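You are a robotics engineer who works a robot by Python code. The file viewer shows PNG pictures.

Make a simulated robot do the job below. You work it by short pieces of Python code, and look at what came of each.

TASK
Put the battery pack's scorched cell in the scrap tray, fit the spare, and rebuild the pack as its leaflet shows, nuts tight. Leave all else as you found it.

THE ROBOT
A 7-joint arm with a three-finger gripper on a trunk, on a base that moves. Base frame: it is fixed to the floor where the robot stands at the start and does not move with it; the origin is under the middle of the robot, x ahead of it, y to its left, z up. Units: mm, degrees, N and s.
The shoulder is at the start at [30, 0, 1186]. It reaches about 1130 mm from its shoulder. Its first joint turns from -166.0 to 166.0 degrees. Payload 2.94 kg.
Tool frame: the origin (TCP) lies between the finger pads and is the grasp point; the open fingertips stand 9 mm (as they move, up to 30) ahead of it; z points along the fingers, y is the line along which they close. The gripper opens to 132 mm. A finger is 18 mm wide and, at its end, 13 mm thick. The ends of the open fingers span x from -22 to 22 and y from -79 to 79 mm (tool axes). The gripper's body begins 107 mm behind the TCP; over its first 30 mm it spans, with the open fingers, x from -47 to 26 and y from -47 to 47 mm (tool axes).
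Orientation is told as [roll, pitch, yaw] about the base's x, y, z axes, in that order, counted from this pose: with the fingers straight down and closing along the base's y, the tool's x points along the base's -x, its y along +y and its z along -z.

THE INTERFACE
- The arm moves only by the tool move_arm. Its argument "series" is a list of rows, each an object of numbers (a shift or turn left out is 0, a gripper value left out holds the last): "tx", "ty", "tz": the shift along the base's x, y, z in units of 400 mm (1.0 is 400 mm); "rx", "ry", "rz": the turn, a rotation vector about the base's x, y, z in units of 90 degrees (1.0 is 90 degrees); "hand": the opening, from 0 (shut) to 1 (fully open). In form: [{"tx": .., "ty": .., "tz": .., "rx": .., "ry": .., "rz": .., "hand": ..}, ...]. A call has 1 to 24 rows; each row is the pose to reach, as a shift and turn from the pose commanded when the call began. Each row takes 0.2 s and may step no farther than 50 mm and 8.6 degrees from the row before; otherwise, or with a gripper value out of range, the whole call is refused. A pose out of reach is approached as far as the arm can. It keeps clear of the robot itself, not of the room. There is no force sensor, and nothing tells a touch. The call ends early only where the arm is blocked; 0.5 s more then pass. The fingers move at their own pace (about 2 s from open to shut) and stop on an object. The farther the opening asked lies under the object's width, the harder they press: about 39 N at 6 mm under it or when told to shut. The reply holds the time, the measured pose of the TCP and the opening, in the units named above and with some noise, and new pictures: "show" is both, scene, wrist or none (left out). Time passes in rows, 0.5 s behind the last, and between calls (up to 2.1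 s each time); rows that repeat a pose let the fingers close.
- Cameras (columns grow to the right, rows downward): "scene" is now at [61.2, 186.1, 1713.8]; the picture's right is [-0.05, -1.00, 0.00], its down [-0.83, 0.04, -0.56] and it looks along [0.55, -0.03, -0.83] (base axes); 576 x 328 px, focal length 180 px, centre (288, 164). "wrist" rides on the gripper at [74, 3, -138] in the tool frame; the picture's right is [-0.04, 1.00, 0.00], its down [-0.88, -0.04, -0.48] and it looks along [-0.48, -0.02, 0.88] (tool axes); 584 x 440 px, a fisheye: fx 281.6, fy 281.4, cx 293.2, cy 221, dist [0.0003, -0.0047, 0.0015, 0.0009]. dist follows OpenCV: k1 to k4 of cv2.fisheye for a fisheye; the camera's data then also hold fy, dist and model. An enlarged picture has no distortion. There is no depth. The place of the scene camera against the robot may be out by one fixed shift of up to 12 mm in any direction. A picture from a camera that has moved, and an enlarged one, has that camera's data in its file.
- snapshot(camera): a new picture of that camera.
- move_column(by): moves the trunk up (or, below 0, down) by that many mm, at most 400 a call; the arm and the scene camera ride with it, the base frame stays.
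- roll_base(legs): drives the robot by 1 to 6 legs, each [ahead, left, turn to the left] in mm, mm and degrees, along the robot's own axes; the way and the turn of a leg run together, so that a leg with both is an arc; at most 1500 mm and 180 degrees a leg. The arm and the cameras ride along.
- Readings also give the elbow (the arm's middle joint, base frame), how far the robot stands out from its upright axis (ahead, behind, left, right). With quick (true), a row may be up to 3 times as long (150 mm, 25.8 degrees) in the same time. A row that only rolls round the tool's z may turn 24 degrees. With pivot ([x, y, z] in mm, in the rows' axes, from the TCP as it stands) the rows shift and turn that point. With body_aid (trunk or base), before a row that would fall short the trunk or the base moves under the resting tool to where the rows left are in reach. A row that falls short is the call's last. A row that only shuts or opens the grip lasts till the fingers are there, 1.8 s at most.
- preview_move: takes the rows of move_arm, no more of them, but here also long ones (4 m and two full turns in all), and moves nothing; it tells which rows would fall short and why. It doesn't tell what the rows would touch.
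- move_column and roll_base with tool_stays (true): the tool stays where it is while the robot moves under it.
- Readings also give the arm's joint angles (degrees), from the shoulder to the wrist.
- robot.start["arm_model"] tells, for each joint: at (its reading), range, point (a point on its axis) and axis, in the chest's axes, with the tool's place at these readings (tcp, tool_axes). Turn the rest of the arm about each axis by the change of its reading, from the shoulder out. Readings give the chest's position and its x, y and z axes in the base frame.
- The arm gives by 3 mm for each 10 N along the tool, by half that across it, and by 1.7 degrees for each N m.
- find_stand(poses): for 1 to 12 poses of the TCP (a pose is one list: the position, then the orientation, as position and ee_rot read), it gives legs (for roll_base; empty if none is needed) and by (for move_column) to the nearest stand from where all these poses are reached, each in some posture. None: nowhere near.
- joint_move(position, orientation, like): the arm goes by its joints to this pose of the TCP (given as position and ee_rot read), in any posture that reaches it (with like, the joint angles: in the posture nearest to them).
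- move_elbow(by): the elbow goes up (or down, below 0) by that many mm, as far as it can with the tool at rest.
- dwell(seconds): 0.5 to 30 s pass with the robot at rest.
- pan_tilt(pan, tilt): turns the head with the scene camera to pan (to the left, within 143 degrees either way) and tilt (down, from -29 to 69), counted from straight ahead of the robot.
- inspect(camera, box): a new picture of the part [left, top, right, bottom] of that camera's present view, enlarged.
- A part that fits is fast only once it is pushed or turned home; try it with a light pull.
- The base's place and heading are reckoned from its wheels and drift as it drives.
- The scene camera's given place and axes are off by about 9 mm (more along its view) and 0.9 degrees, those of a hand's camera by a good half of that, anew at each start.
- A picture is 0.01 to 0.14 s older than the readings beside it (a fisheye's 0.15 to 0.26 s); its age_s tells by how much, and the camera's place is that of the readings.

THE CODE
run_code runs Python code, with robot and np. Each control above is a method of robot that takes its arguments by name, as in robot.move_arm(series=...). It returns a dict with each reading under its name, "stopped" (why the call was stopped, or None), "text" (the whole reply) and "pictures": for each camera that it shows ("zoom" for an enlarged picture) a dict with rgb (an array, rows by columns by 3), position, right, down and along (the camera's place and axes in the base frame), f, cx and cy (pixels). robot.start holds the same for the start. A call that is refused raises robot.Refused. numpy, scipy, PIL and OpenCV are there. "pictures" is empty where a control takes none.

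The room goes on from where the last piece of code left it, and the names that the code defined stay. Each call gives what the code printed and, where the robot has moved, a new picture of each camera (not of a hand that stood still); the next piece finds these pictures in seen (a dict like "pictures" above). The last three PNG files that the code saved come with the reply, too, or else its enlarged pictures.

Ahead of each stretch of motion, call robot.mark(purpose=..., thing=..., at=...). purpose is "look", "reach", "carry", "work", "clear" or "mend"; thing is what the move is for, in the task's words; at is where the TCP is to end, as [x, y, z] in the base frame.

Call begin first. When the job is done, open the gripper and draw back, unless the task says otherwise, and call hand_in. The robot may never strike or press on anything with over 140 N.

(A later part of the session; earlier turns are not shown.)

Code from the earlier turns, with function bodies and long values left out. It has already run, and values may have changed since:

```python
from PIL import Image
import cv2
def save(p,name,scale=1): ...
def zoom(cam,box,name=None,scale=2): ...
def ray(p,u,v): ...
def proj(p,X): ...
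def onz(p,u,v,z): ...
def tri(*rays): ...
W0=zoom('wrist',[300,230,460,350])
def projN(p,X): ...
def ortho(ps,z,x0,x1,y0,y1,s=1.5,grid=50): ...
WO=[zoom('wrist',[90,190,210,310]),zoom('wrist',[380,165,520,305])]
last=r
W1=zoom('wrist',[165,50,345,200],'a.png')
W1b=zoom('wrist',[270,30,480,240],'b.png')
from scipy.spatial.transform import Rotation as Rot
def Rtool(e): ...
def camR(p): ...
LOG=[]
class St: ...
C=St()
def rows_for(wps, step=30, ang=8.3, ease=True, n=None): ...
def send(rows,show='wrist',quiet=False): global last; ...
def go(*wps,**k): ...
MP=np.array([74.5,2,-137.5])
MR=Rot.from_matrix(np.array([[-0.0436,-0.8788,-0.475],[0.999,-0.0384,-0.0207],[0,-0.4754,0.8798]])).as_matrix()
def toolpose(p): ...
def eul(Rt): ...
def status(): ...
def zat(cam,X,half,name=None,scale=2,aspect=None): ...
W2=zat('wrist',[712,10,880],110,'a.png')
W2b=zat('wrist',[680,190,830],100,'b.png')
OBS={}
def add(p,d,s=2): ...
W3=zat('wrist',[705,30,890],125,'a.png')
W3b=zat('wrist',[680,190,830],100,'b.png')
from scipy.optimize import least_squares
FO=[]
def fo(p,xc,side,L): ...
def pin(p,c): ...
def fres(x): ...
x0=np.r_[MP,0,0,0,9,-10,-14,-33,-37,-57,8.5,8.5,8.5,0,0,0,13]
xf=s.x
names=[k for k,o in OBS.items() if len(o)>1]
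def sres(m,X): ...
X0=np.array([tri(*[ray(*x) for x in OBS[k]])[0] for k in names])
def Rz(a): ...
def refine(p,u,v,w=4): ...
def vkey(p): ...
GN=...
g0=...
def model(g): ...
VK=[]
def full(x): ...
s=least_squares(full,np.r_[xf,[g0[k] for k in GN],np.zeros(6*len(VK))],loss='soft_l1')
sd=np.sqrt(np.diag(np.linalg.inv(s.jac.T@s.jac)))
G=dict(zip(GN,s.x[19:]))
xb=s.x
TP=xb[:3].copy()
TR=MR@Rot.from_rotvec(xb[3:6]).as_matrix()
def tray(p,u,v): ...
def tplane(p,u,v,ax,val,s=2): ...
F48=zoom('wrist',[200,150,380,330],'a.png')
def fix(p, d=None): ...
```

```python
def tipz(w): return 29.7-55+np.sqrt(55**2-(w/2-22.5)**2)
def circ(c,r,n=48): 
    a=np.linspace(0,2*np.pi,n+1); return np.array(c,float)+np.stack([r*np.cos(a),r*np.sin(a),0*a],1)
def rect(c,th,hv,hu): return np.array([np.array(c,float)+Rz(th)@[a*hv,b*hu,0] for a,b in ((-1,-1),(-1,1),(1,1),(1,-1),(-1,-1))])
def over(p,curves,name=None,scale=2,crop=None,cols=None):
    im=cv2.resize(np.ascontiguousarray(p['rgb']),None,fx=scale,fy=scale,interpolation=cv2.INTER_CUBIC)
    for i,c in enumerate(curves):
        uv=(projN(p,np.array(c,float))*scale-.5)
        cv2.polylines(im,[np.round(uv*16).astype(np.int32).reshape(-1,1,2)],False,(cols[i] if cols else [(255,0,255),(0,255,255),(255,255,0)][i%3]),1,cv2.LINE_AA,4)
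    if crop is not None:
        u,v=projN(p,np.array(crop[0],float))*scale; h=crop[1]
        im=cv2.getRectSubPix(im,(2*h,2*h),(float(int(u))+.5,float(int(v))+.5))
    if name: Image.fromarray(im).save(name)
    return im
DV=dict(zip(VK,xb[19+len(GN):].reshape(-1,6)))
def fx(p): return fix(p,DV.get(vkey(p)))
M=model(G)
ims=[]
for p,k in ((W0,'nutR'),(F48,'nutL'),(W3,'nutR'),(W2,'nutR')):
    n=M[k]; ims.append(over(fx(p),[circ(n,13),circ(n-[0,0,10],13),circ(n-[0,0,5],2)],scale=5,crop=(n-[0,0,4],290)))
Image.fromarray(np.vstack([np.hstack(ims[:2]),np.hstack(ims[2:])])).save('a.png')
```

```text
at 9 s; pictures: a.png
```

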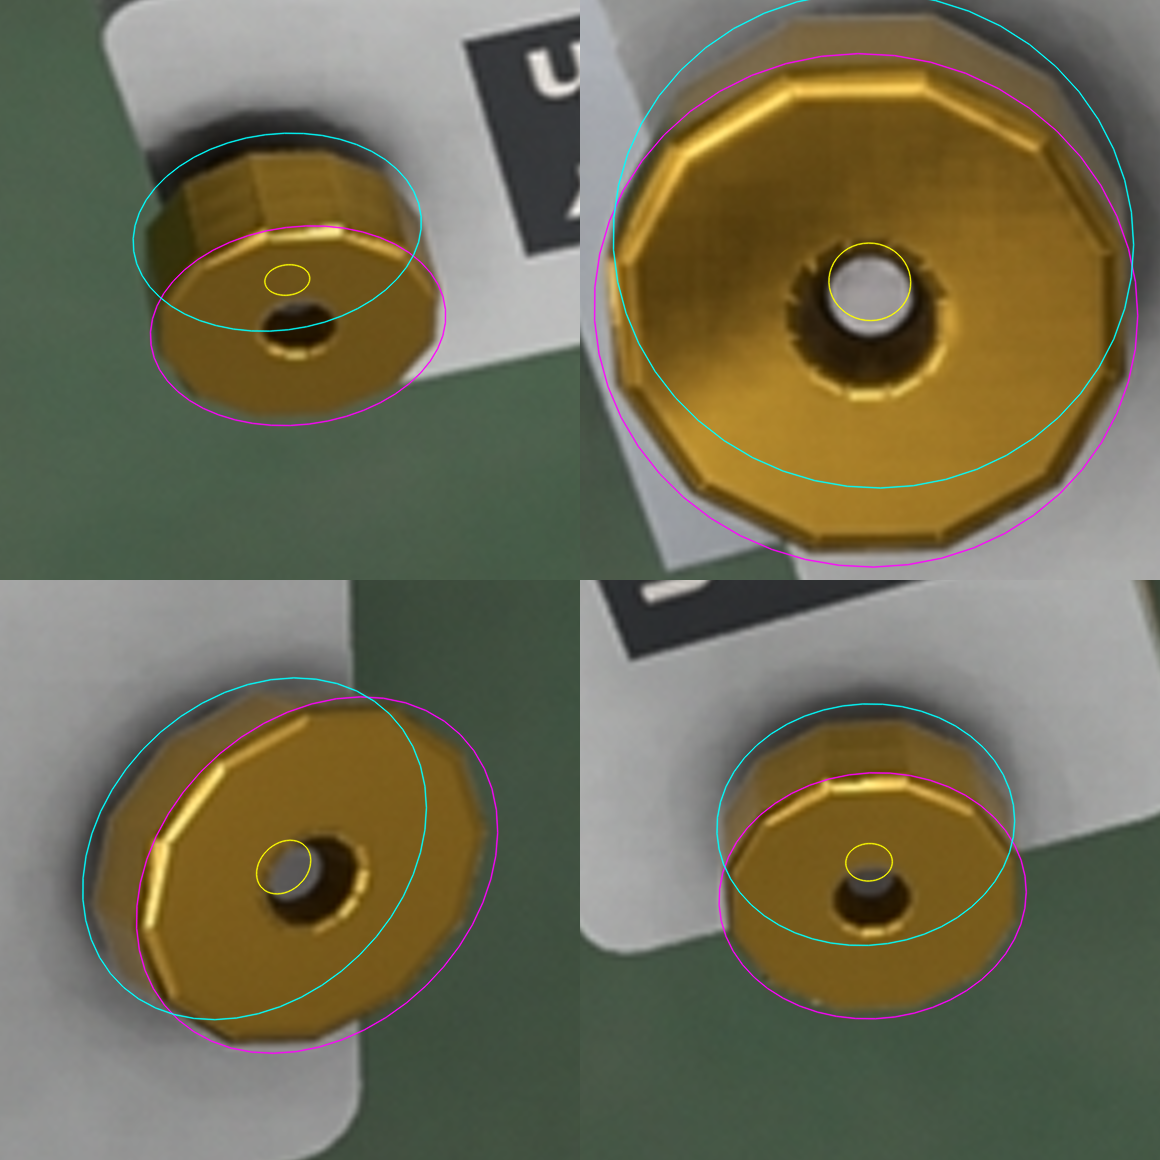

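```python
q=fx(F48)
a=onz(q,518/2,139/2,M['nutL'][2]); b=onz(q,569/2,138/2,M['nutL'][2]); print(np.degrees(np.arctan2(*(b-a)[1::-1])))
a=onz(q,525/2,325/2,M['nutL'][2]); b=onz(q,573/2,324/2,M['nutL'][2]); print(np.degrees(np.arctan2(*(b-a)[1::-1])))
go(([697.0,70.6,945],-182,40),([697.0,70.6,930],-182,38,8))
W4=zoom('wrist',[200,120,400,320],'a.png')
S4=zat('scene',[700,60,910],25,'c.png')
```

```text
-89.42824979557139
-89.25761490607114
t 9.9 cmd [697.   70.6 930. ] -182.0 38.0 | cam-tool [695.44  69.64 930.59] [ -0.01   0.09 177.82] | read [696.7, 70.6, 930.7] [-0.1, 0.1, 177.8] w 38.6 j [13.8, 8.5, 30.8, 114.7, 0.3, 25.7, 167.7] chest z 1186.2
at 10 s; pictures: scene, wrist, a.png, c.png
```

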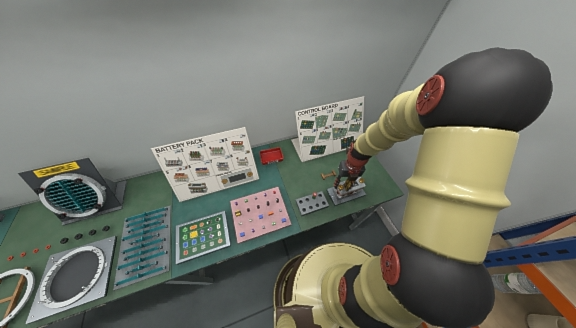

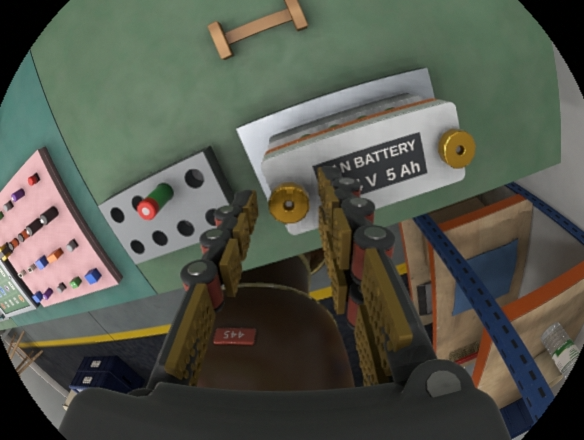

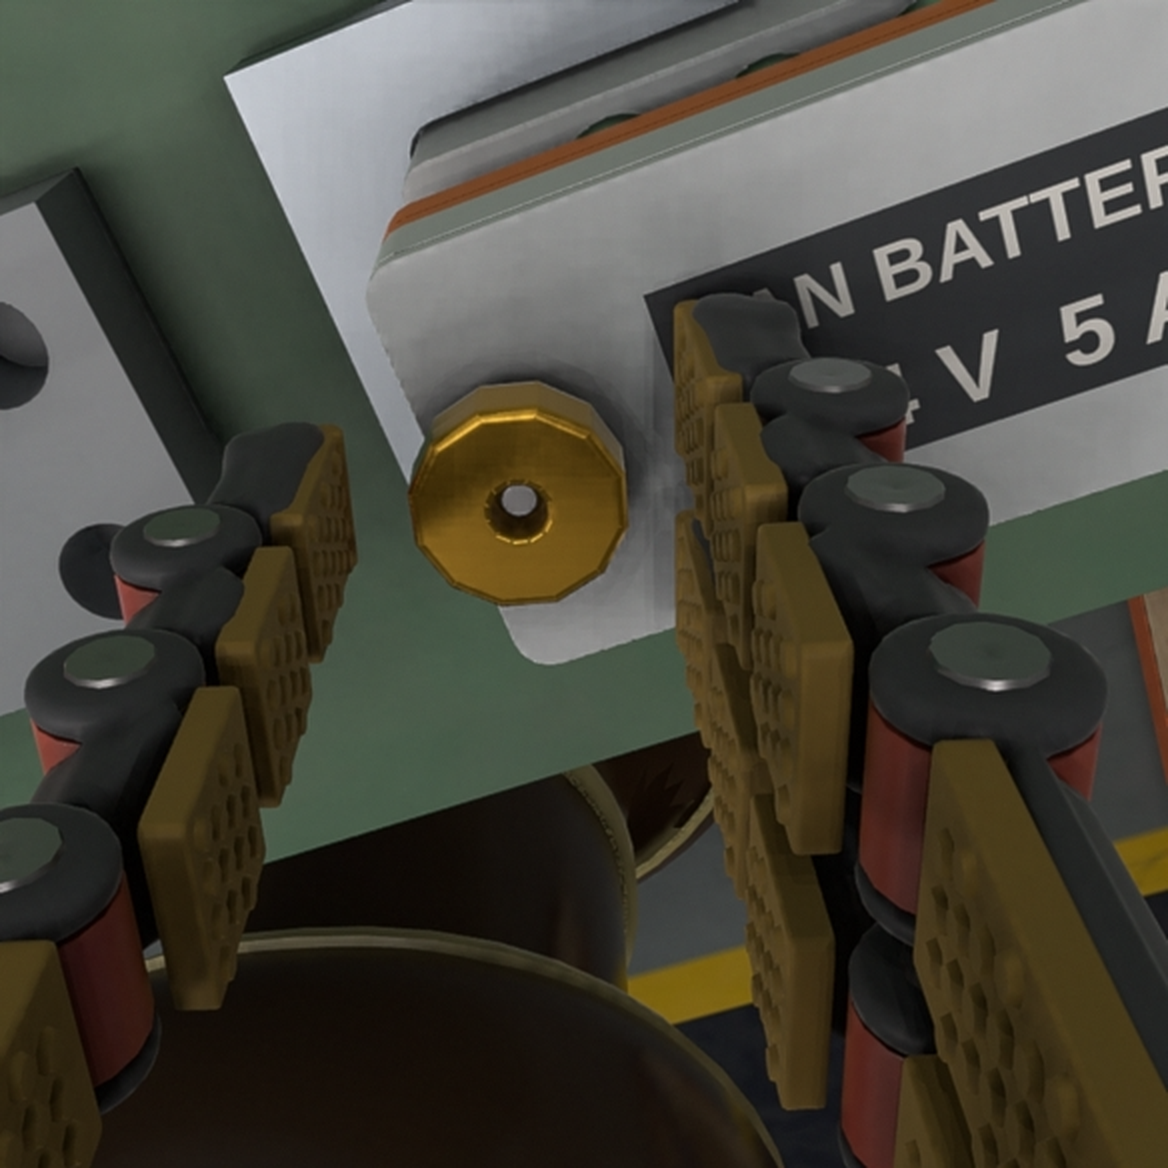

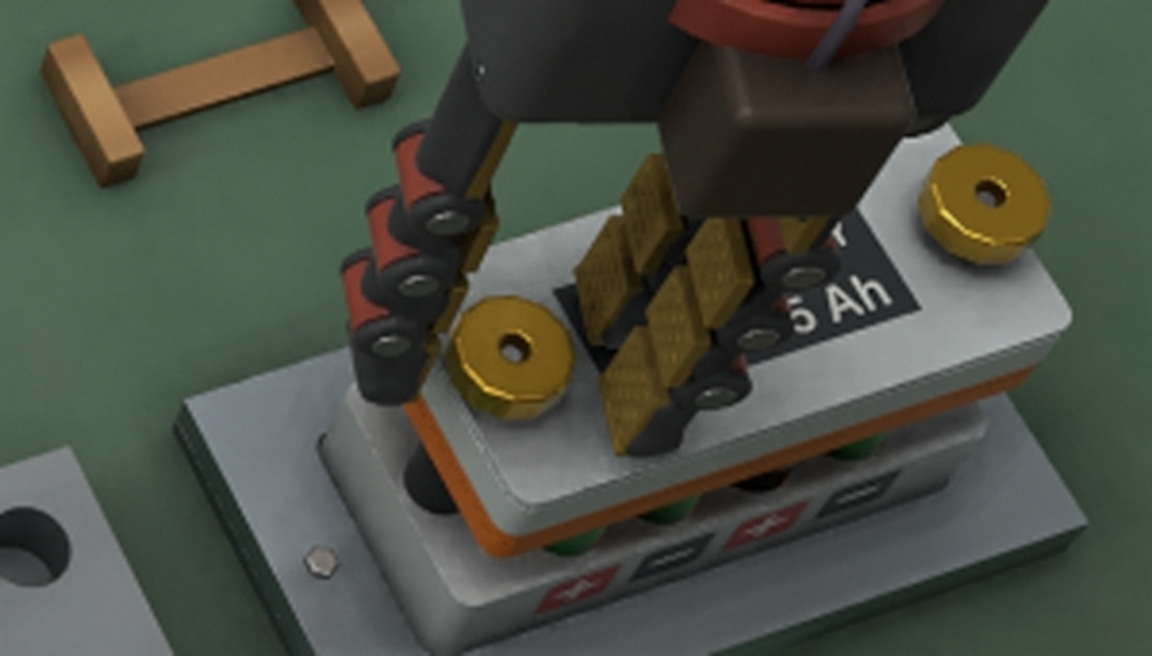

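```python
def refit(show=True):
    global xb,G,DV,TP,TR,M
    old=dict(DV)
    for k in OBS:
        for p,u,v in OBS[k]:
            if vkey(p) not in VK: VK.append(vkey(p))
    x=np.r_[xb[:19+len(GN)],np.concatenate([old.get(k,np.zeros(6)) for k in VK])]
    s=least_squares(full,x,loss='soft_l1'); xb=s.x
    sd=np.sqrt(np.diag(np.linalg.inv(s.jac.T@s.jac)))
    G=dict(zip(GN,s.x[19:])); DV=dict(zip(VK,xb[19+len(GN):].reshape(-1,6))); M=model(G)
    TP=xb[:3].copy(); TR=MR@Rot.from_rotvec(xb[3:6]).as_matrix()
    if show:
        print(s.x[:3],np.degrees(s.x[3:6]),sd[:3],np.std(s.fun)); print({k:(float(round(v,2)),float(round(e,2))) for (k,v),e in zip(G.items(),sd[19:])}); print(s.x[19+len(GN):].reshape(-1,6)); print(M['nutL'],M['nutR'])
def addr(p,d):
    for k,(u,v) in d.items():
        c=refine(p,u/2,v/2) if k[0] in 'lpr' else (u/2,v/2)
        OBS.setdefault(k,[]).append((p,*c))
addr(W4,{'nutL':(519,513),'lbl':(644,295),'pbl':(223,76),'rbr':(37,203)})
W4b=zoom('wrist',[380,50,500,200]); W4c=zoom('wrist',[85,140,235,290])
def autoadd(p,keys):
    q=fx(p)
    for k in keys:
        uv=projN(q,M[k]); c=cv2.cornerSubPix(cv2.cvtColor(np.ascontiguousarray(p['rgb']),cv2.COLOR_RGB2GRAY).astype(np.float32),np.array([[uv-.5]],np.float32),(7,7),(-1,-1),(3,30,0.01))[0,0]+.5
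        print(k,uv,c-uv); OBS[k].append((p,*c))
autoadd(W4b,['pbr','lbr','lfr']); autoadd(W4c,['rbl','rfl'])
refit()
print(tplane(W4,519,513,2,fx(W4)['P'][2]-M['nutL'][2]), fx(W4)['P'])
print([ (Rtool(r['ee_rot']).T@(p['position']-np.array(r['position']))) for r,p,_,_ in LOG])
```

```text
pbr [203.07 165.74] [2.01 1.39]
lbr [147.13 388.56] [ 0.91 -0.04]
lfr [162.92 507.56] [ 0.81 -0.51]
rbl [ 84.48 267.08] [ 6.54 -1.91]
rfl [244.04 455.69] [ 5.31 -2.57]
[  73.02    6.73 -132.78] [ 0.22 -0.11  0.23] [0.54 0.31 1.12] 0.7663067402147835
{'cx': (711.75, 0.48), 'cy': (13.82, 0.64), 'th': (15.59, 0.13), 'pL': (90.9, 0.72), 'pW': (47.32, 0.38), 'pz': (817.02, 2.11), 'lL': (36.5, 0.29), 'lW': (14.75, 0.12), 'lz': (895.86, 1.58), 's': (57.44, 0.46), 'nz': (909.52, 1.51), 'lx': (-0.05, 0.11), 'ly': (0.03, 0.13), 'nx': (-0.15, 0.14), 'ny': (0.02, 0.14), 'rx': (658.64, 0.73), 'ry': (204.72, 1.21), 'rth': (15.59, 0.13), 'rL': (73.18, 0.6), 'rW': (41.38, 0.34), 'rz': (826.67, 2.07), 'bu': (80.35, 0.65), 'bz': (817.43, 2.34), 'sx': (684.26, 0.59), 'sy': (193.58, 1.11), 'sz': (869.04, 1.81)}
[[-0.03 -0.53 -0.37 -0.07 -0.03 -0.06]
 [-0.7   0.33 -0.82 -0.02  0.09 -0.06]
 [ 0.34 -0.14  0.19  0.02  0.06  0.19]
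 [ 1.54 -0.75  0.33  0.02 -0.08 -0.  ]
 [ 0.2   0.3   0.57  0.09  0.    0.  ]]
[696.16  69.14 909.52] [727.03 -41.52 909.52]
[ 0.48  0.86 21.63] [695.64  69.94 931.16]
[array([  73.5 ,    2.08, -138.09]), array([  73.81,    2.89, -136.65]), array([  73.31,    2.76, -137.38])]
at 10 s; pictures: 070_zoom.png, 071_zoom.png
```

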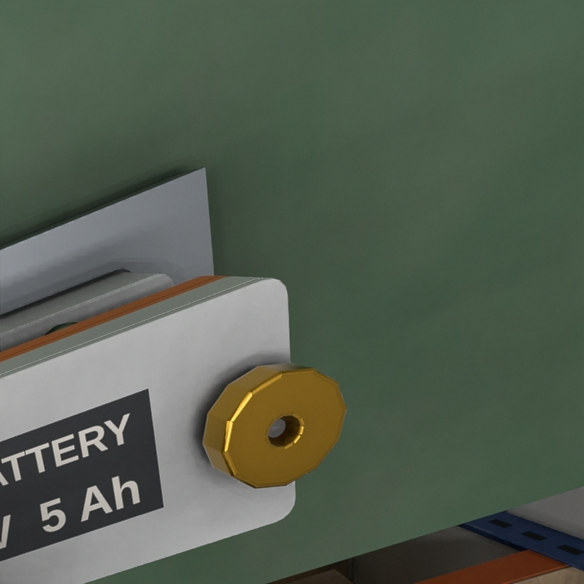

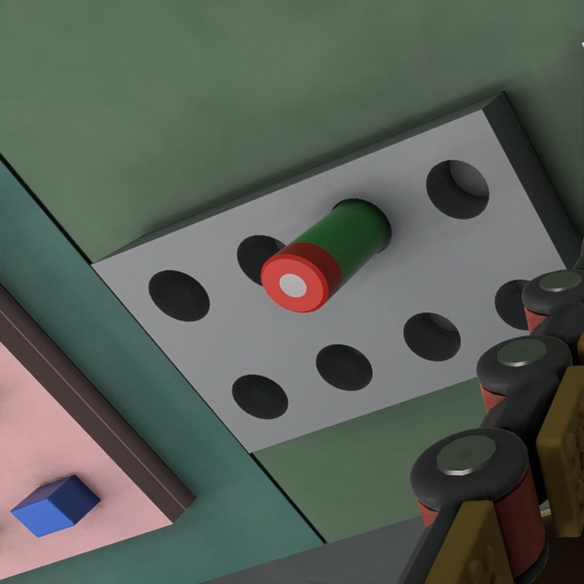

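```python
def rows_for(wps,step=30,ang=8.3):
    rows=[]; p,y,w=C.p.copy(),C.yaw,C.w
    for wp in wps:
        P=np.array(wp[0],float) if wp[0] is not None else p; Y=wp[1] if wp[1] is not None else y; Wd=wp[2] if wp[2] is not None else w
        st=wp[3] if len(wp)>3 and wp[3] else step
        d=np.linalg.norm(P-p); a=wp[4] if len(wp)>4 else (ang if d>1e-6 else 22)
        k=max(1,int(np.ceil(d/st-1e-9)),int(np.ceil(abs(Y-y)/a-1e-9)))
        for i in range(1,k+1):
            t=i/k; rows.append((p+(P-p)*t,y+(Y-y)*t,Wd))
        p,y,w=P,Y,Wd
    return rows
go(([697.4,69.9,928.8],-181,None),(None,None,15))
W5=zoom('wrist',[220,130,380,290],'a.png')
```

```text
t 11.2 cmd [697.4  69.9 928.8] -181.0 15 | cam-tool [695.79  69.78 928.27] [ -0.02   0.1  178.9 ] | read [696.1, 70.5, 928.2] [0.0, 0.0, 178.9] w 24.0 j [13.8, 8.7, 30.9, 114.5, 0.3, 25.6, 166.6] chest z 1186.2
at 11 s; pictures: scene, wrist, a.png
```

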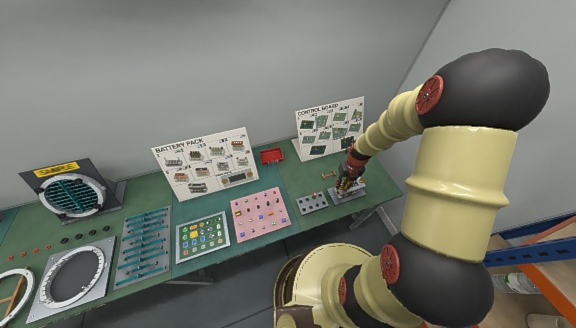

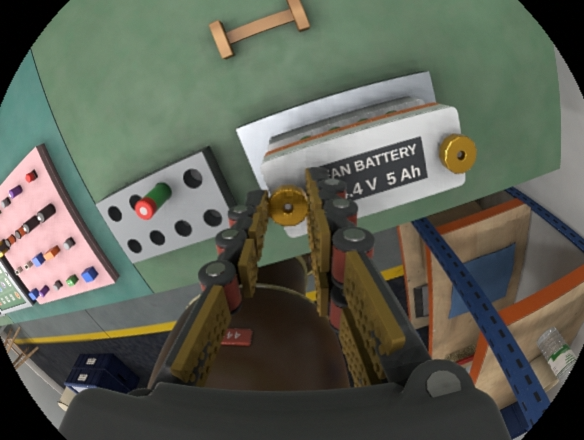

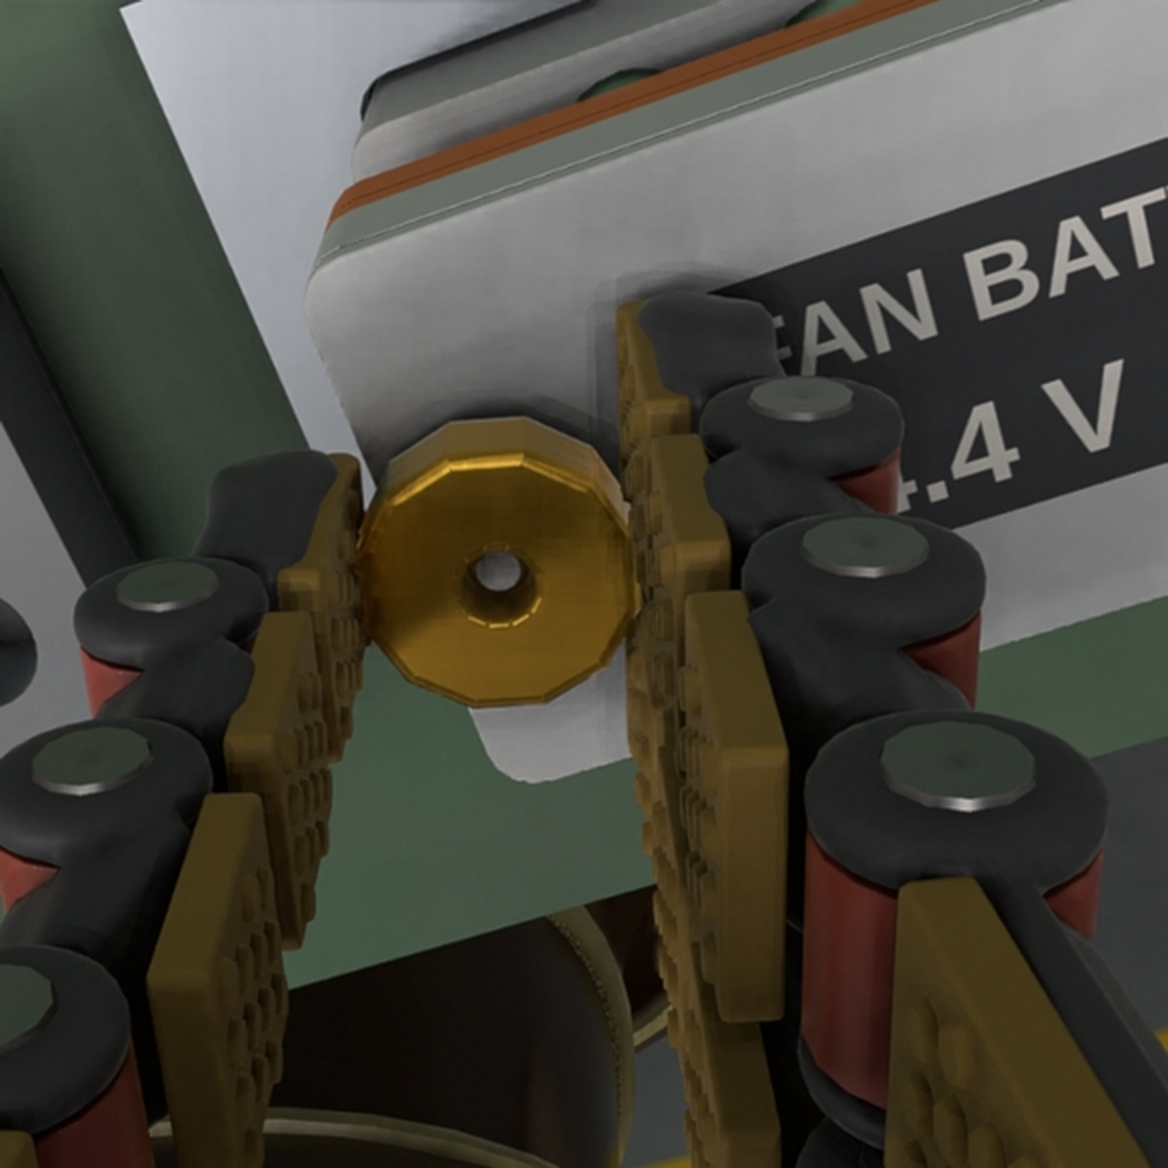

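```python
robot.mark(purpose='work',thing='left nut of the battery pack',at=[696,69,930])
def turn(dy,dz):
    n=int(np.ceil(abs(dy)/22))+1
    wts=np.ones(n); wts[0]=wts[-1]=0.5; t=np.cumsum(wts)/wts.sum()
    return [(C.p+[0,0,dz*a],C.yaw+dy*a,C.w) for a in t]
try:
    send(turn(330,1.2))
except robot.Refused as e:
    print('refused',e)
W6=zoom('wrist',[220,130,380,290],'a.png')
```

```text
t 14.9 cmd [697.4  69.9 930. ] 149.0 15 | cam-tool [696.47  70.32 931.  ] [ -0.23  -0.07 148.93] | read [697.7, 70.4, 929.7] [-0.1, 0.0, 148.9] w 24.0 j [13.9, 8.1, 32.6, 113.4, 0.4, 25.6, -163.5] chest z 1189.4
at 15 s; pictures: scene, wrist, a.png
```

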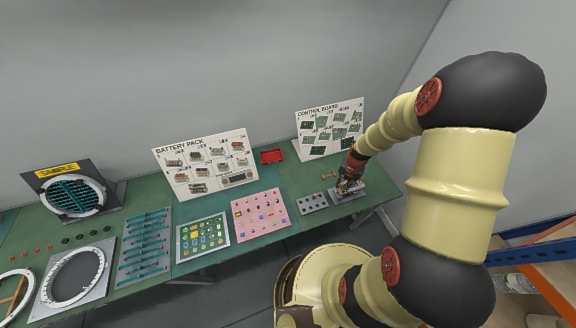

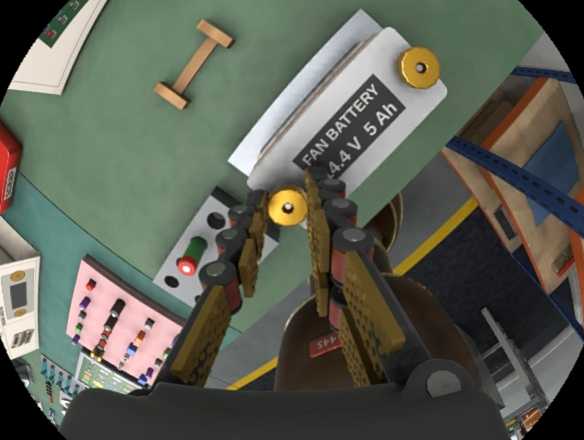

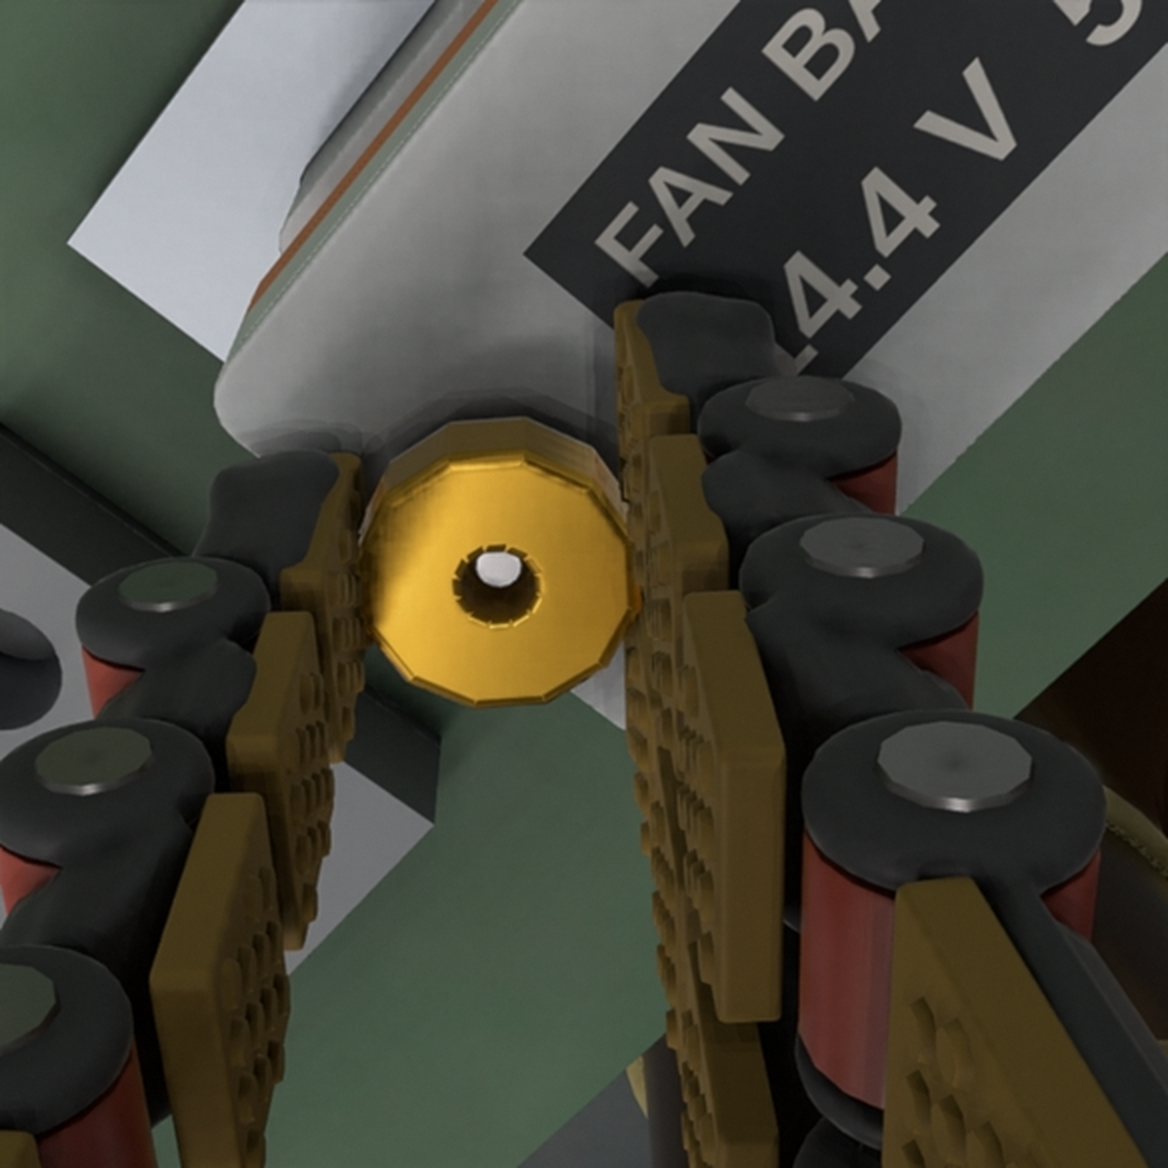

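```python
import time,datetime
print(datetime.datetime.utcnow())
from scipy.ndimage import map_coordinates, gaussian_filter1d
def gmodel_edges(g,label=True):
    E=[]
    def R4(c,th,hv,hu,kind):
        P=rect(c,th,hv,hu)
        for i in range(4): E.append((kind,P[i],P[i+1],np.array(c,float)))
    R4([g['cx'],g['cy'],g['pz']],g['th'],g['pW'],g['pL'],'p')
    R4([g['rx'],g['ry'],g['rz']],g['rth'],g['rW'],g['rL'],'r')
    if label: R4(np.array([g['cx'],g['cy'],g['lz']])+Rz(g['th'])@[g['lx'],g['ly'],0],g['th'],g['lW'],g['lL'],'l')
    return E
def sample(img,uv): 
    return np.stack([map_coordinates(img[...,c],[uv[...,1]-.5,uv[...,0]-.5],order=1,mode='nearest') for c in range(3)],-1)
def grey(c): return (c.max(-1)-c.min(-1))<0.2*c.max(-1)+3
def find_edges(q,E,rng_mm):
    img=q['rgb'].astype(np.float32); h,w=img.shape[:2]; out=[]
    for ei,(kind,A,B,cen) in enumerate(E):
        L=np.linalg.norm(B-A); ts=np.arange(2,L-2,2.0)/L
        X=A+(B-A)*ts[:,None]
        dep=(X-q['position'])@q['along']
        if (dep<30).any(): continue
        uv=projN(q,X); t2=projN(q,X+(B-A)/L*.5)-uv; t2/=np.linalg.norm(t2,axis=1)[:,None]
        n=np.stack([-t2[:,1],t2[:,0]],1); ins=projN(q,X+(cen-X)*0.02)-uv; n*=-np.sign((n*ins).sum(1))[:,None]
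        for i in range(len(ts)):
            r=max(3,rng_mm*q['f']/dep[i]); m=r+7
            if not(m<uv[i,0]<w-m and m<uv[i,1]<h-m): continue
            ss=np.arange(-m,m,0.5)
            pr=np.mean([sample(img,uv[i]+ss[:,None]*n[i]+k*t2[i]) for k in (-1.5,0,1.5)],0)
            lum=pr@[.4,.2,.4]; gr=gaussian_filter1d(lum,1.6,order=1)*(1 if kind=='l' else -1)
            gr[np.abs(ss)>r]=0; j=int(np.argmax(gr))
            if gr[j]<1.3 or abs(ss[j])>r-.6: continue
            ci=pr[max(j-12,0):j-5].mean(0); co=pr[j+6:j+13].mean(0)
            if kind=='l':
                if not(grey(co) and co.mean()>1.6*ci.mean() and ci.mean()<90 and co.mean()>75): continue
            else:
                if not(grey(ci) and ci.mean()>55 and ci[2]>=ci[0]-3 and co[0]<co[1]+4): continue
            d=0.5*(gr[j-1]-gr[j+1])/(gr[j-1]-2*gr[j]+gr[j+1]); e=uv[i]+(ss[j]+d*.5)*n[i]
            out.append((ei,np.array([(e[0]-q['cx'])/q['f'],(e[1]-q['cy'])/q['f'],1.]),e))
    return out
def edge_res(E,ei,dirs,cpos,cR):
    A=np.array([e[1] for e in E])[ei]-cpos; B=np.array([e[2] for e in E])[ei]-cpos
    nrm=np.cross(A,B); nrm/=np.linalg.norm(nrm,axis=1)[:,None]
    d=dirs@cR.T; d/=np.linalg.norm(d,axis=1)[:,None]
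    return (d*nrm).sum(1)*1000  # mrad
VIEWS={}
def campose(P,Rt,d,tp=None,tr=None):
    P=P+d[:3]; Rt=Rot.from_rotvec(np.radians(d[3:])).as_matrix()@Rt
    return P+Rt@(TP if tp is None else tp),Rt@(TR if tr is None else tr)
PRI=np.array([.7,.7,.7,.15,.15,.15])
def locate(pics,label=True,verbose=True):
    key=vkey(pics[0]); d=DV.get(key,np.zeros(6)).copy(); E=gmodel_edges(G,label); P,Rt=toolpose(pics[0])
    for rng in (3.0,1.2,0.7):
        F=[f for p in pics for f in find_edges(fix(p,d),E,rng)]
        if len(F)<10: print('few edges'); return None
        ei=np.array([f[0] for f in F]); dirs=np.array([f[1] for f in F]); cnt=np.bincount(ei)[ei]; wt=np.minimum(1,np.sqrt(12/cnt))
        s=least_squares(lambda d:np.r_[edge_res(E,ei,dirs,*campose(P,Rt,d))/0.4*wt,d/PRI],d,loss='cauchy',f_scale=1.5); d=s.x
    res=edge_res(E,ei,dirs,*campose(P,Rt,d)); ok=np.abs(res)<2
    DV[key]=d; VIEWS[key]=dict(P=P,Rt=Rt,ei=ei[ok],dirs=dirs[ok],pics=pics,label=label,cmd=(C.p.copy(),C.yaw))
    q=fix(pics[0],d)
    if verbose: print('fix: P',q['P'],'eul',eul(q['Rt']),'P-cmd',q['P']-C.p,'n',np.bincount(ei[ok]),'rms',res[ok].std().round(2),'d',d)
    return q
def boxat(p,X,half):
    u,v=projN(p,np.array(X,float)); u=np.clip(u,half,584-half); v=np.clip(v,half,440-half)
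    return [int(u-half),int(v-half),int(u-half)+2*half,int(v-half)+2*half]
def PK(v,u,z): return np.array([G['cx'],G['cy'],z])+Rz(G['th'])@[v,u,0]
def topk(X): d=Rz(G['th']).T@(np.array(X)-[G['cx'],G['cy'],0]); return d
def look(label=True,verbose=True):
    p=robot.snapshot(camera='wrist')['pictures']['wrist']; q=fix(p); pics=[]
    for X in (PK(0,60,G['pz']+20),PK(0,-60,G['pz']+20),[G['rx'],G['ry'],G['rz']]):
        u,v=projN(q,np.array(X,float))
        if -40<u<624 and -40<v<400: pics.append(zoom('wrist',boxat(q,X,85)))
    return locate(pics,label,verbose)
t=time.time(); q6=look(); print(time.time()-t)
for pics in ([W1,W1b],[W2,W2b],[W3,W3b],[W4,W4b,W4c],[W5]): locate(pics)
V=VIEWS[vkey(q6)]; ims=[]
for p in V['pics']:
    im=np.ascontiguousarray(p['rgb']).copy()
    for f in find_edges(fx(p),gmodel_edges(G),0.7): cv2.circle(im,tuple(int(x) for x in f[2]),1,(255,0,0),-1)
    ims.append(im)
Image.fromarray(np.hstack(ims)).save('a.png')
```

```text
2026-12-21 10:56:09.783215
fix: P [696.69  69.23 930.1 ] eul [ -0.32   0.24 148.29] P-cmd [-0.71 -0.67  0.1 ] n [ 0 15 86 13 23 30 81 37 42  4 64 13] rms 0.36 d [ 0.22 -1.1  -0.9  -0.09 -0.31 -0.64]
7.934230804443359
fix: P [ 733.98   59.67 1024.35] eul [-0.06  0.09 -0.41] P-cmd [ 36.58 -10.23  94.35] n [111  92 130   9  72  40  64  41  35  26  40  13] rms 0.22 d [ 0.09 -0.59 -0.64 -0.07  0.   -0.06]
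fix: P [ 711.23   60.09 1000.42] eul [  0.18  -0.05 -90.04] P-cmd [13.83 -9.81 70.42] n [ 35  92 114   9  73   0  58  44  35  13  35  13] rms 0.2 d [-0.55  0.12 -1.19  0.05  0.16 -0.08]
fix: P [694.71  64.89 965.65] eul [  -0.13    0.14 -177.97] P-cmd [-2.69 -5.01 35.65] n [  2  74 107  15  53   0  72  62  21  13  35  13] rms 0.18 d [ 0.47 -0.06  0.11 -0.04  0.14  0.15]
fix: P [695.55  69.88 931.07] eul [ -0.15   0.12 177.84] P-cmd [-1.85 -0.02  1.07] n [ 0 36 39 14 50 40 73 56 34  3 43 13] rms 0.13 d [ 0.11  0.24  0.48  0.14 -0.04  0.01]
fix: P [696.34  69.35 928.86] eul [ -0.12   0.08 178.86] P-cmd [-1.06 -0.55 -1.14] n [ 0 30  0  0  0  0  0 10  9  0 19] rms 0.05 d [ 0.55 -0.43  0.58  0.1   0.01 -0.03]
Traceback (most recent call last):
  File "code23", line 76, in <module>
    V=VIEWS[vkey(q6)]; ims=[]
      ~~~~~^^^^^^^^^^
KeyError: (np.float64(754.4), np.float64(24.8), np.float64(1063.1))
at 15 s; pictures: 079_zoom.png, 080_zoom.png, 081_zoom.png
```

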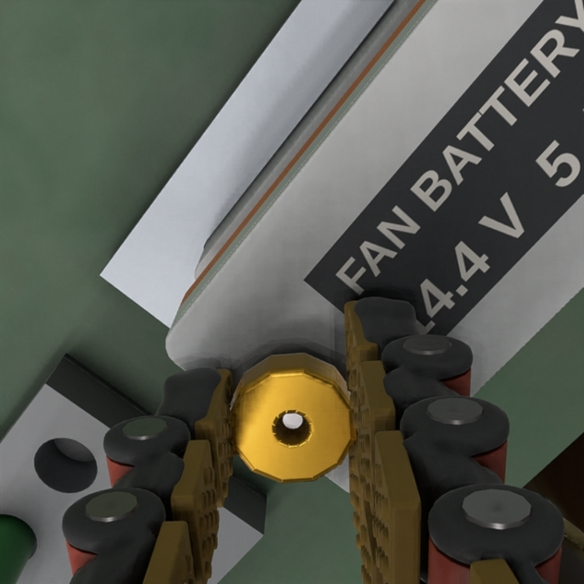

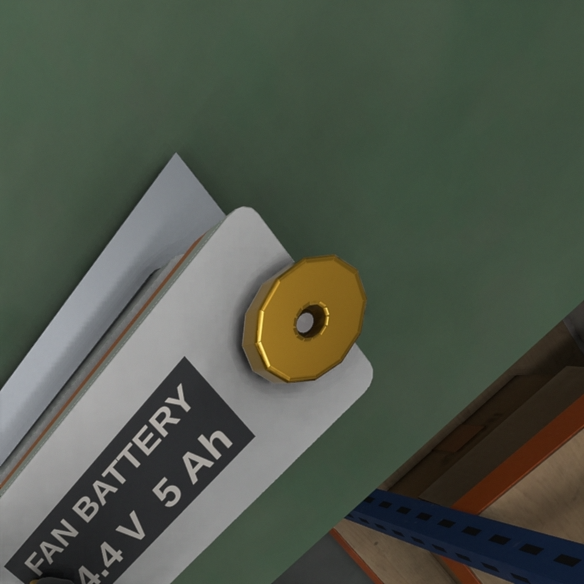

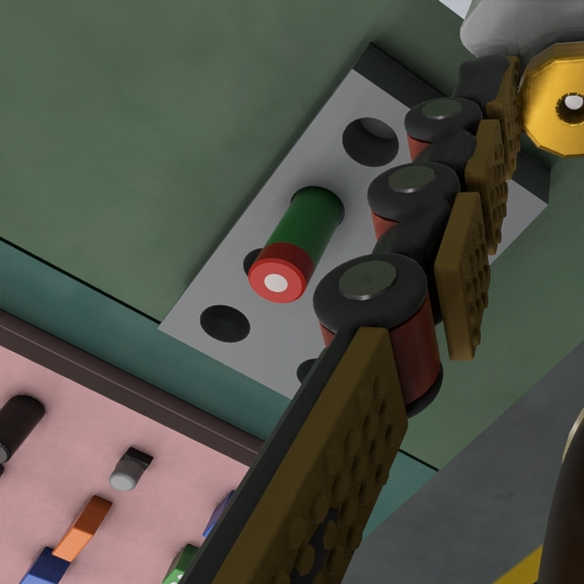

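```python
def hand(w): return [(C.p.copy(),C.yaw,w)]
def seq(*fs):
    # chain row makers without moving
    sv=(C.p.copy(),C.yaw,C.w); rows=[]
    for f in fs:
        r=f(); rows+=r; C.p,C.yaw,C.w=np.array(r[-1][0]),r[-1][1],r[-1][2]
    C.p,C.yaw,C.w=sv
    return rows
NB=[255,175,320,240]
def nutpic(): return zoom('wrist',NB)
N=[nutpic()]
send(seq(lambda:hand(34),lambda:turn(-330,-0.3),lambda:hand(15)),quiet=True)
N.append(nutpic())
send(turn(330,2.9))
N.append(nutpic()); q=look()
Image.fromarray(np.hstack([n['rgb'] for n in N])).save('a.png')
```

```text
t 23.6 cmd [697.4  69.9 932.6] 149.0 15 | cam-tool [695.38  70.65 931.76] [ -0.11  -0.12 149.1 ] | read [696.6, 68.8, 931.6] [-0.1, -0.1, 149.0] w 24.5 j [13.9, 6.0, 35.4, 111.8, 0.4, 26.5, -163.8] chest z 1190.3
fix: P [696.18  69.63 932.38] eul [ -0.14   0.24 146.75] P-cmd [-1.22 -0.27 -0.22] n [ 0 20 85 12 28 27 85 38 46  6 64 13] rms 0.43 d [ 0.8  -1.02  0.62 -0.16 -0.32 -2.36]
at 24 s; pictures: scene, wrist, a.png
```

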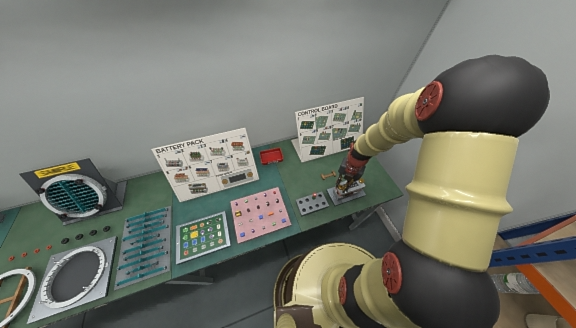

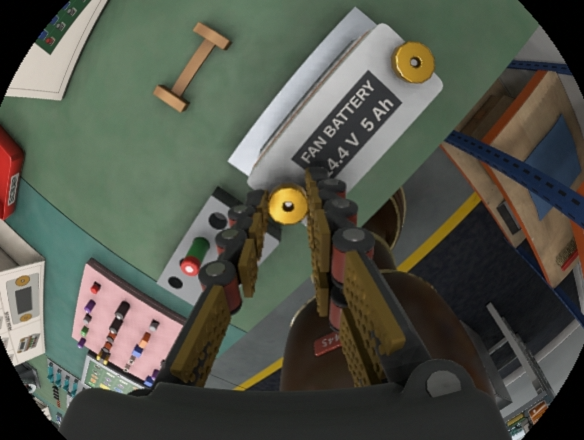

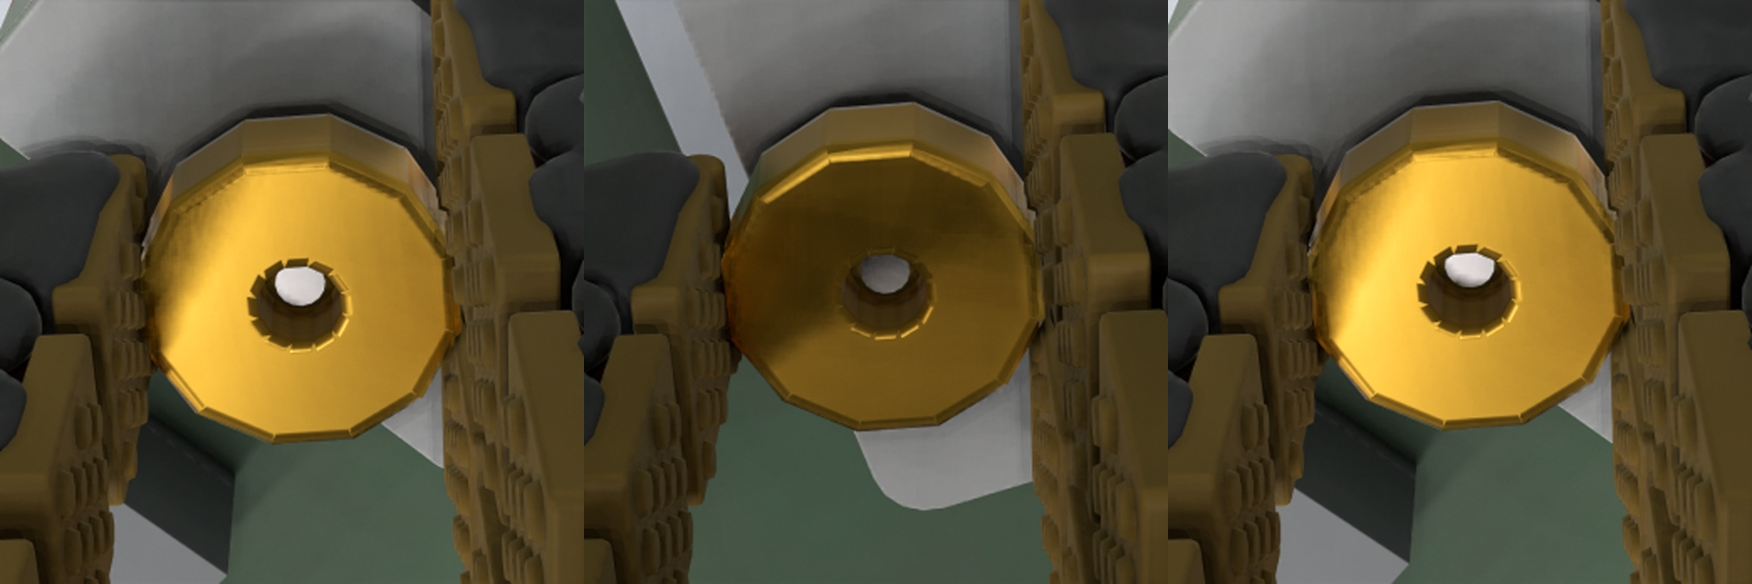

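```python
for r,p,c,y in LOG[-5:]: print(c,y,toolpose(p)[0],r['position'],r['ee_rot'],p['age_s'],r['chest position'],r['joint angles'],r['time_s'])
print([p['age_s'] for p in VIEWS[list(VIEWS)[-1]]['pics']])
q=look(); print([p['age_s'] for p in VIEWS[list(VIEWS)[-1]]['pics']])
for p in VIEWS[list(VIEWS)[-1]]['pics']: locate([p])
print(last['text'])
```

```text
[697.   70.6 930. ] -182.0 [695.44  69.64 930.59] [696.7, 70.6, 930.7] [-0.1, 0.1, 177.8] 0.167 [255.6, 175.9, 1186.2] [13.8, 8.5, 30.8, 114.7, 0.3, 25.7, 167.7] 9.9
[697.4  69.9 928.8] -181.0 [695.79  69.78 928.27] [696.1, 70.5, 928.2] [0.0, 0.0, 178.9] 0.157 [255.5, 175.9, 1186.2] [13.8, 8.7, 30.9, 114.5, 0.3, 25.6, 166.6] 11.2
[697.4  69.9 930. ] 149.0 [696.47  70.32 931.  ] [697.7, 70.4, 929.7] [-0.1, 0.0, 148.9] 0.158 [254.6, 176.7, 1189.4] [13.9, 8.1, 32.6, 113.4, 0.4, 25.6, -163.5] 14.9
[697.4  69.9 929.7] -181.0 [696.53  68.48 930.96] [696.9, 70.1, 929.9] [-0.3, -0.2, 178.6] 0.165 [253.7, 177.1, 1190.4] [14.0, 7.2, 34.1, 112.4, 0.7, 26.4, 166.4] 20.0
[697.4  69.9 932.6] 149.0 [695.38  70.65 931.76] [696.6, 68.8, 931.6] [-0.1, -0.1, 149.0] 0.182 [254.2, 176.7, 1190.3] [13.9, 6.0, 35.4, 111.8, 0.4, 26.5, -163.8] 23.6
[0.182, 0.182, 0.182]
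fix: P [696.18  69.62 932.38] eul [ -0.15   0.24 146.75] P-cmd [-1.22 -0.28 -0.22] n [ 0 21 85 12 28 27 85 38 46  6 64 13] rms 0.44 d [ 0.8  -1.02  0.62 -0.16 -0.32 -2.36]
[0.182, 0.182, 0.182]
fix: P [696.12  69.65 932.17] eul [ -0.14   0.25 146.73] P-cmd [-1.28 -0.25 -0.43] n [ 0 15 45  0  9  0 12 19 19  4 30] rms 0.23 d [ 0.74 -1.    0.41 -0.17 -0.33 -2.37]
fix: P [695.97  69.86 931.82] eul [ -0.02   0.42 146.81] P-cmd [-1.43 -0.04 -0.78] n [ 0  0 40 12  0  0  0  0 27  2 34 13] rms 0.06 d [ 0.58 -0.79  0.05 -0.36 -0.41 -2.3 ]
fix: P [696.65  69.19 931.67] eul [ -0.23  -0.14 146.75] P-cmd [-0.75 -0.71 -0.93] n [ 0  7  0  0 19 27 72 19] rms 0.13 d [ 1.26 -1.46 -0.09  0.11 -0.05 -2.35]
time_s: 23.6
position: [696.6, 68.8, 931.6]
ee_rot: [-0.1, -0.1, 149.0]
width: 24.5
joint angles: [13.9, 6.0, 35.4, 111.8, 0.4, 26.5, -163.8]
elbow: [475.1, 128.2, 1553.0]
joints allow a turn about the tool's z of: [330.0, -10.0]
trunk travel left (down, up): [-250.0, 290.0]
robot x, y, heading: [246.3, 177.6, -0.2]
stands out: [534.0, 288.0, 272.0, 270.0]
chest position: [254.2, 176.7, 1190.3]
chest axes: [[1.0, -0.0076, -0.004], [0.0076, 1.0, 0.0], [0.004, -0.0001, 1.0]]
head pan, tilt: [-2.8, 56.0]
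at 24 s; pictures: 093_zoom.png, 094_zoom.png, 095_zoom.png
```

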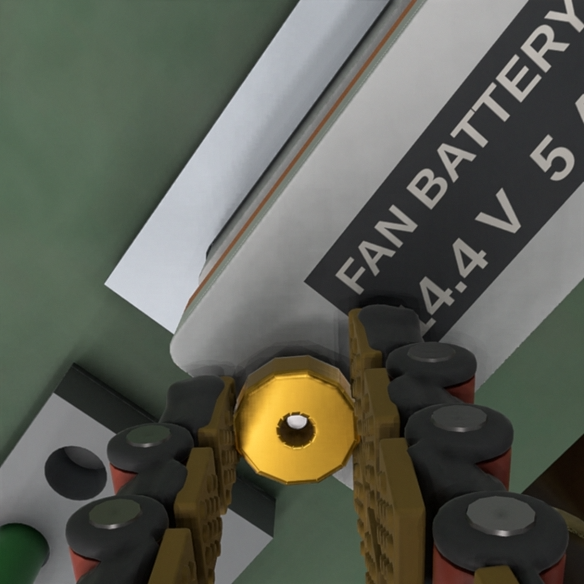

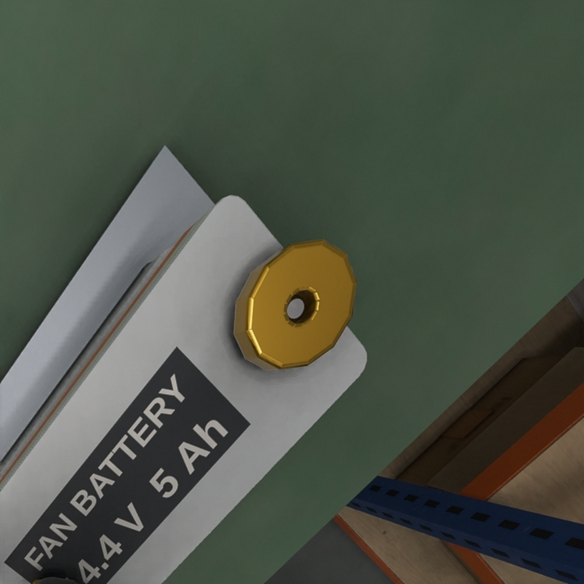

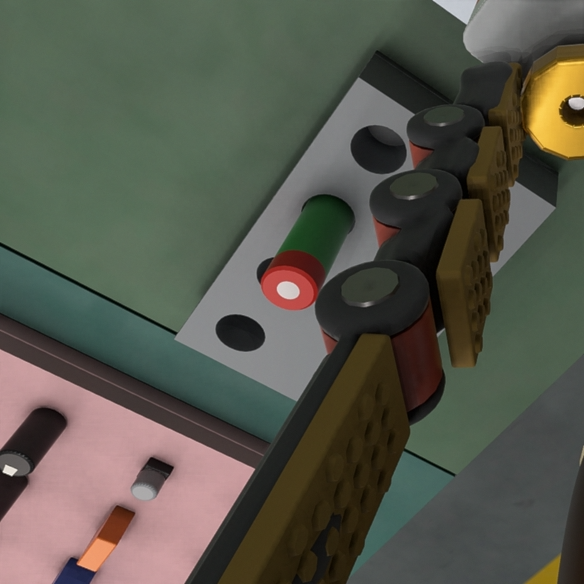

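```python
for k in list(VIEWS):
    if abs(eul(VIEWS[k]['Rt'])[2]-149)<3: del VIEWS[k]
def turn(dy,dz):
    n=int(np.ceil(abs(dy)/22.5))+2
    wts=np.ones(n); wts[0]=0.55; wts[-2]=0.55; wts[-1]=0.03; t=np.cumsum(wts)/wts.sum()
    return [(C.p+[0,0,dz*a],C.yaw+dy*a,C.w) for a in t]
N=[N[-1]]
send(seq(lambda:hand(34),lambda:turn(-330,-2.4),lambda:hand(15)),quiet=True)
N.append(nutpic()); q=look()
send(turn(330,3.4))
N.append(nutpic()); q=look()
Image.fromarray(np.hstack([n['rgb'] for n in N])).save('a.png')
```

```text
fix: P [696.19  69.33 931.39] eul [ -0.21   0.33 178.78] P-cmd [-1.21 -0.57  1.19] n [  0  36 106  15  71  40  74  61  34   0  45   4] rms 0.26 d [-0.42  0.49 -0.48  0.09 -0.22 -0.09]
t 33.1 cmd [697.4  69.9 933.6] 149.0 15 | cam-tool [694.32  69.53 933.33] [ -0.34  -0.01 149.07] | read [697.1, 70.0, 933.1] [-0.4, 0.0, 149.0] w 24.5 j [14.1, 4.8, 37.1, 110.7, 0.9, 27.0, -164.3] chest z 1190.3
fix: P [696.62  69.61 932.92] eul [ -0.38   0.04 148.71] P-cmd [-0.78 -0.29 -0.68] n [ 1 19 89 13 21 31 85 38 42  5 66 13] rms 0.25 d [ 2.29  0.08 -0.41  0.01 -0.06 -0.36]
at 33 s; pictures: scene, wrist, a.png
```

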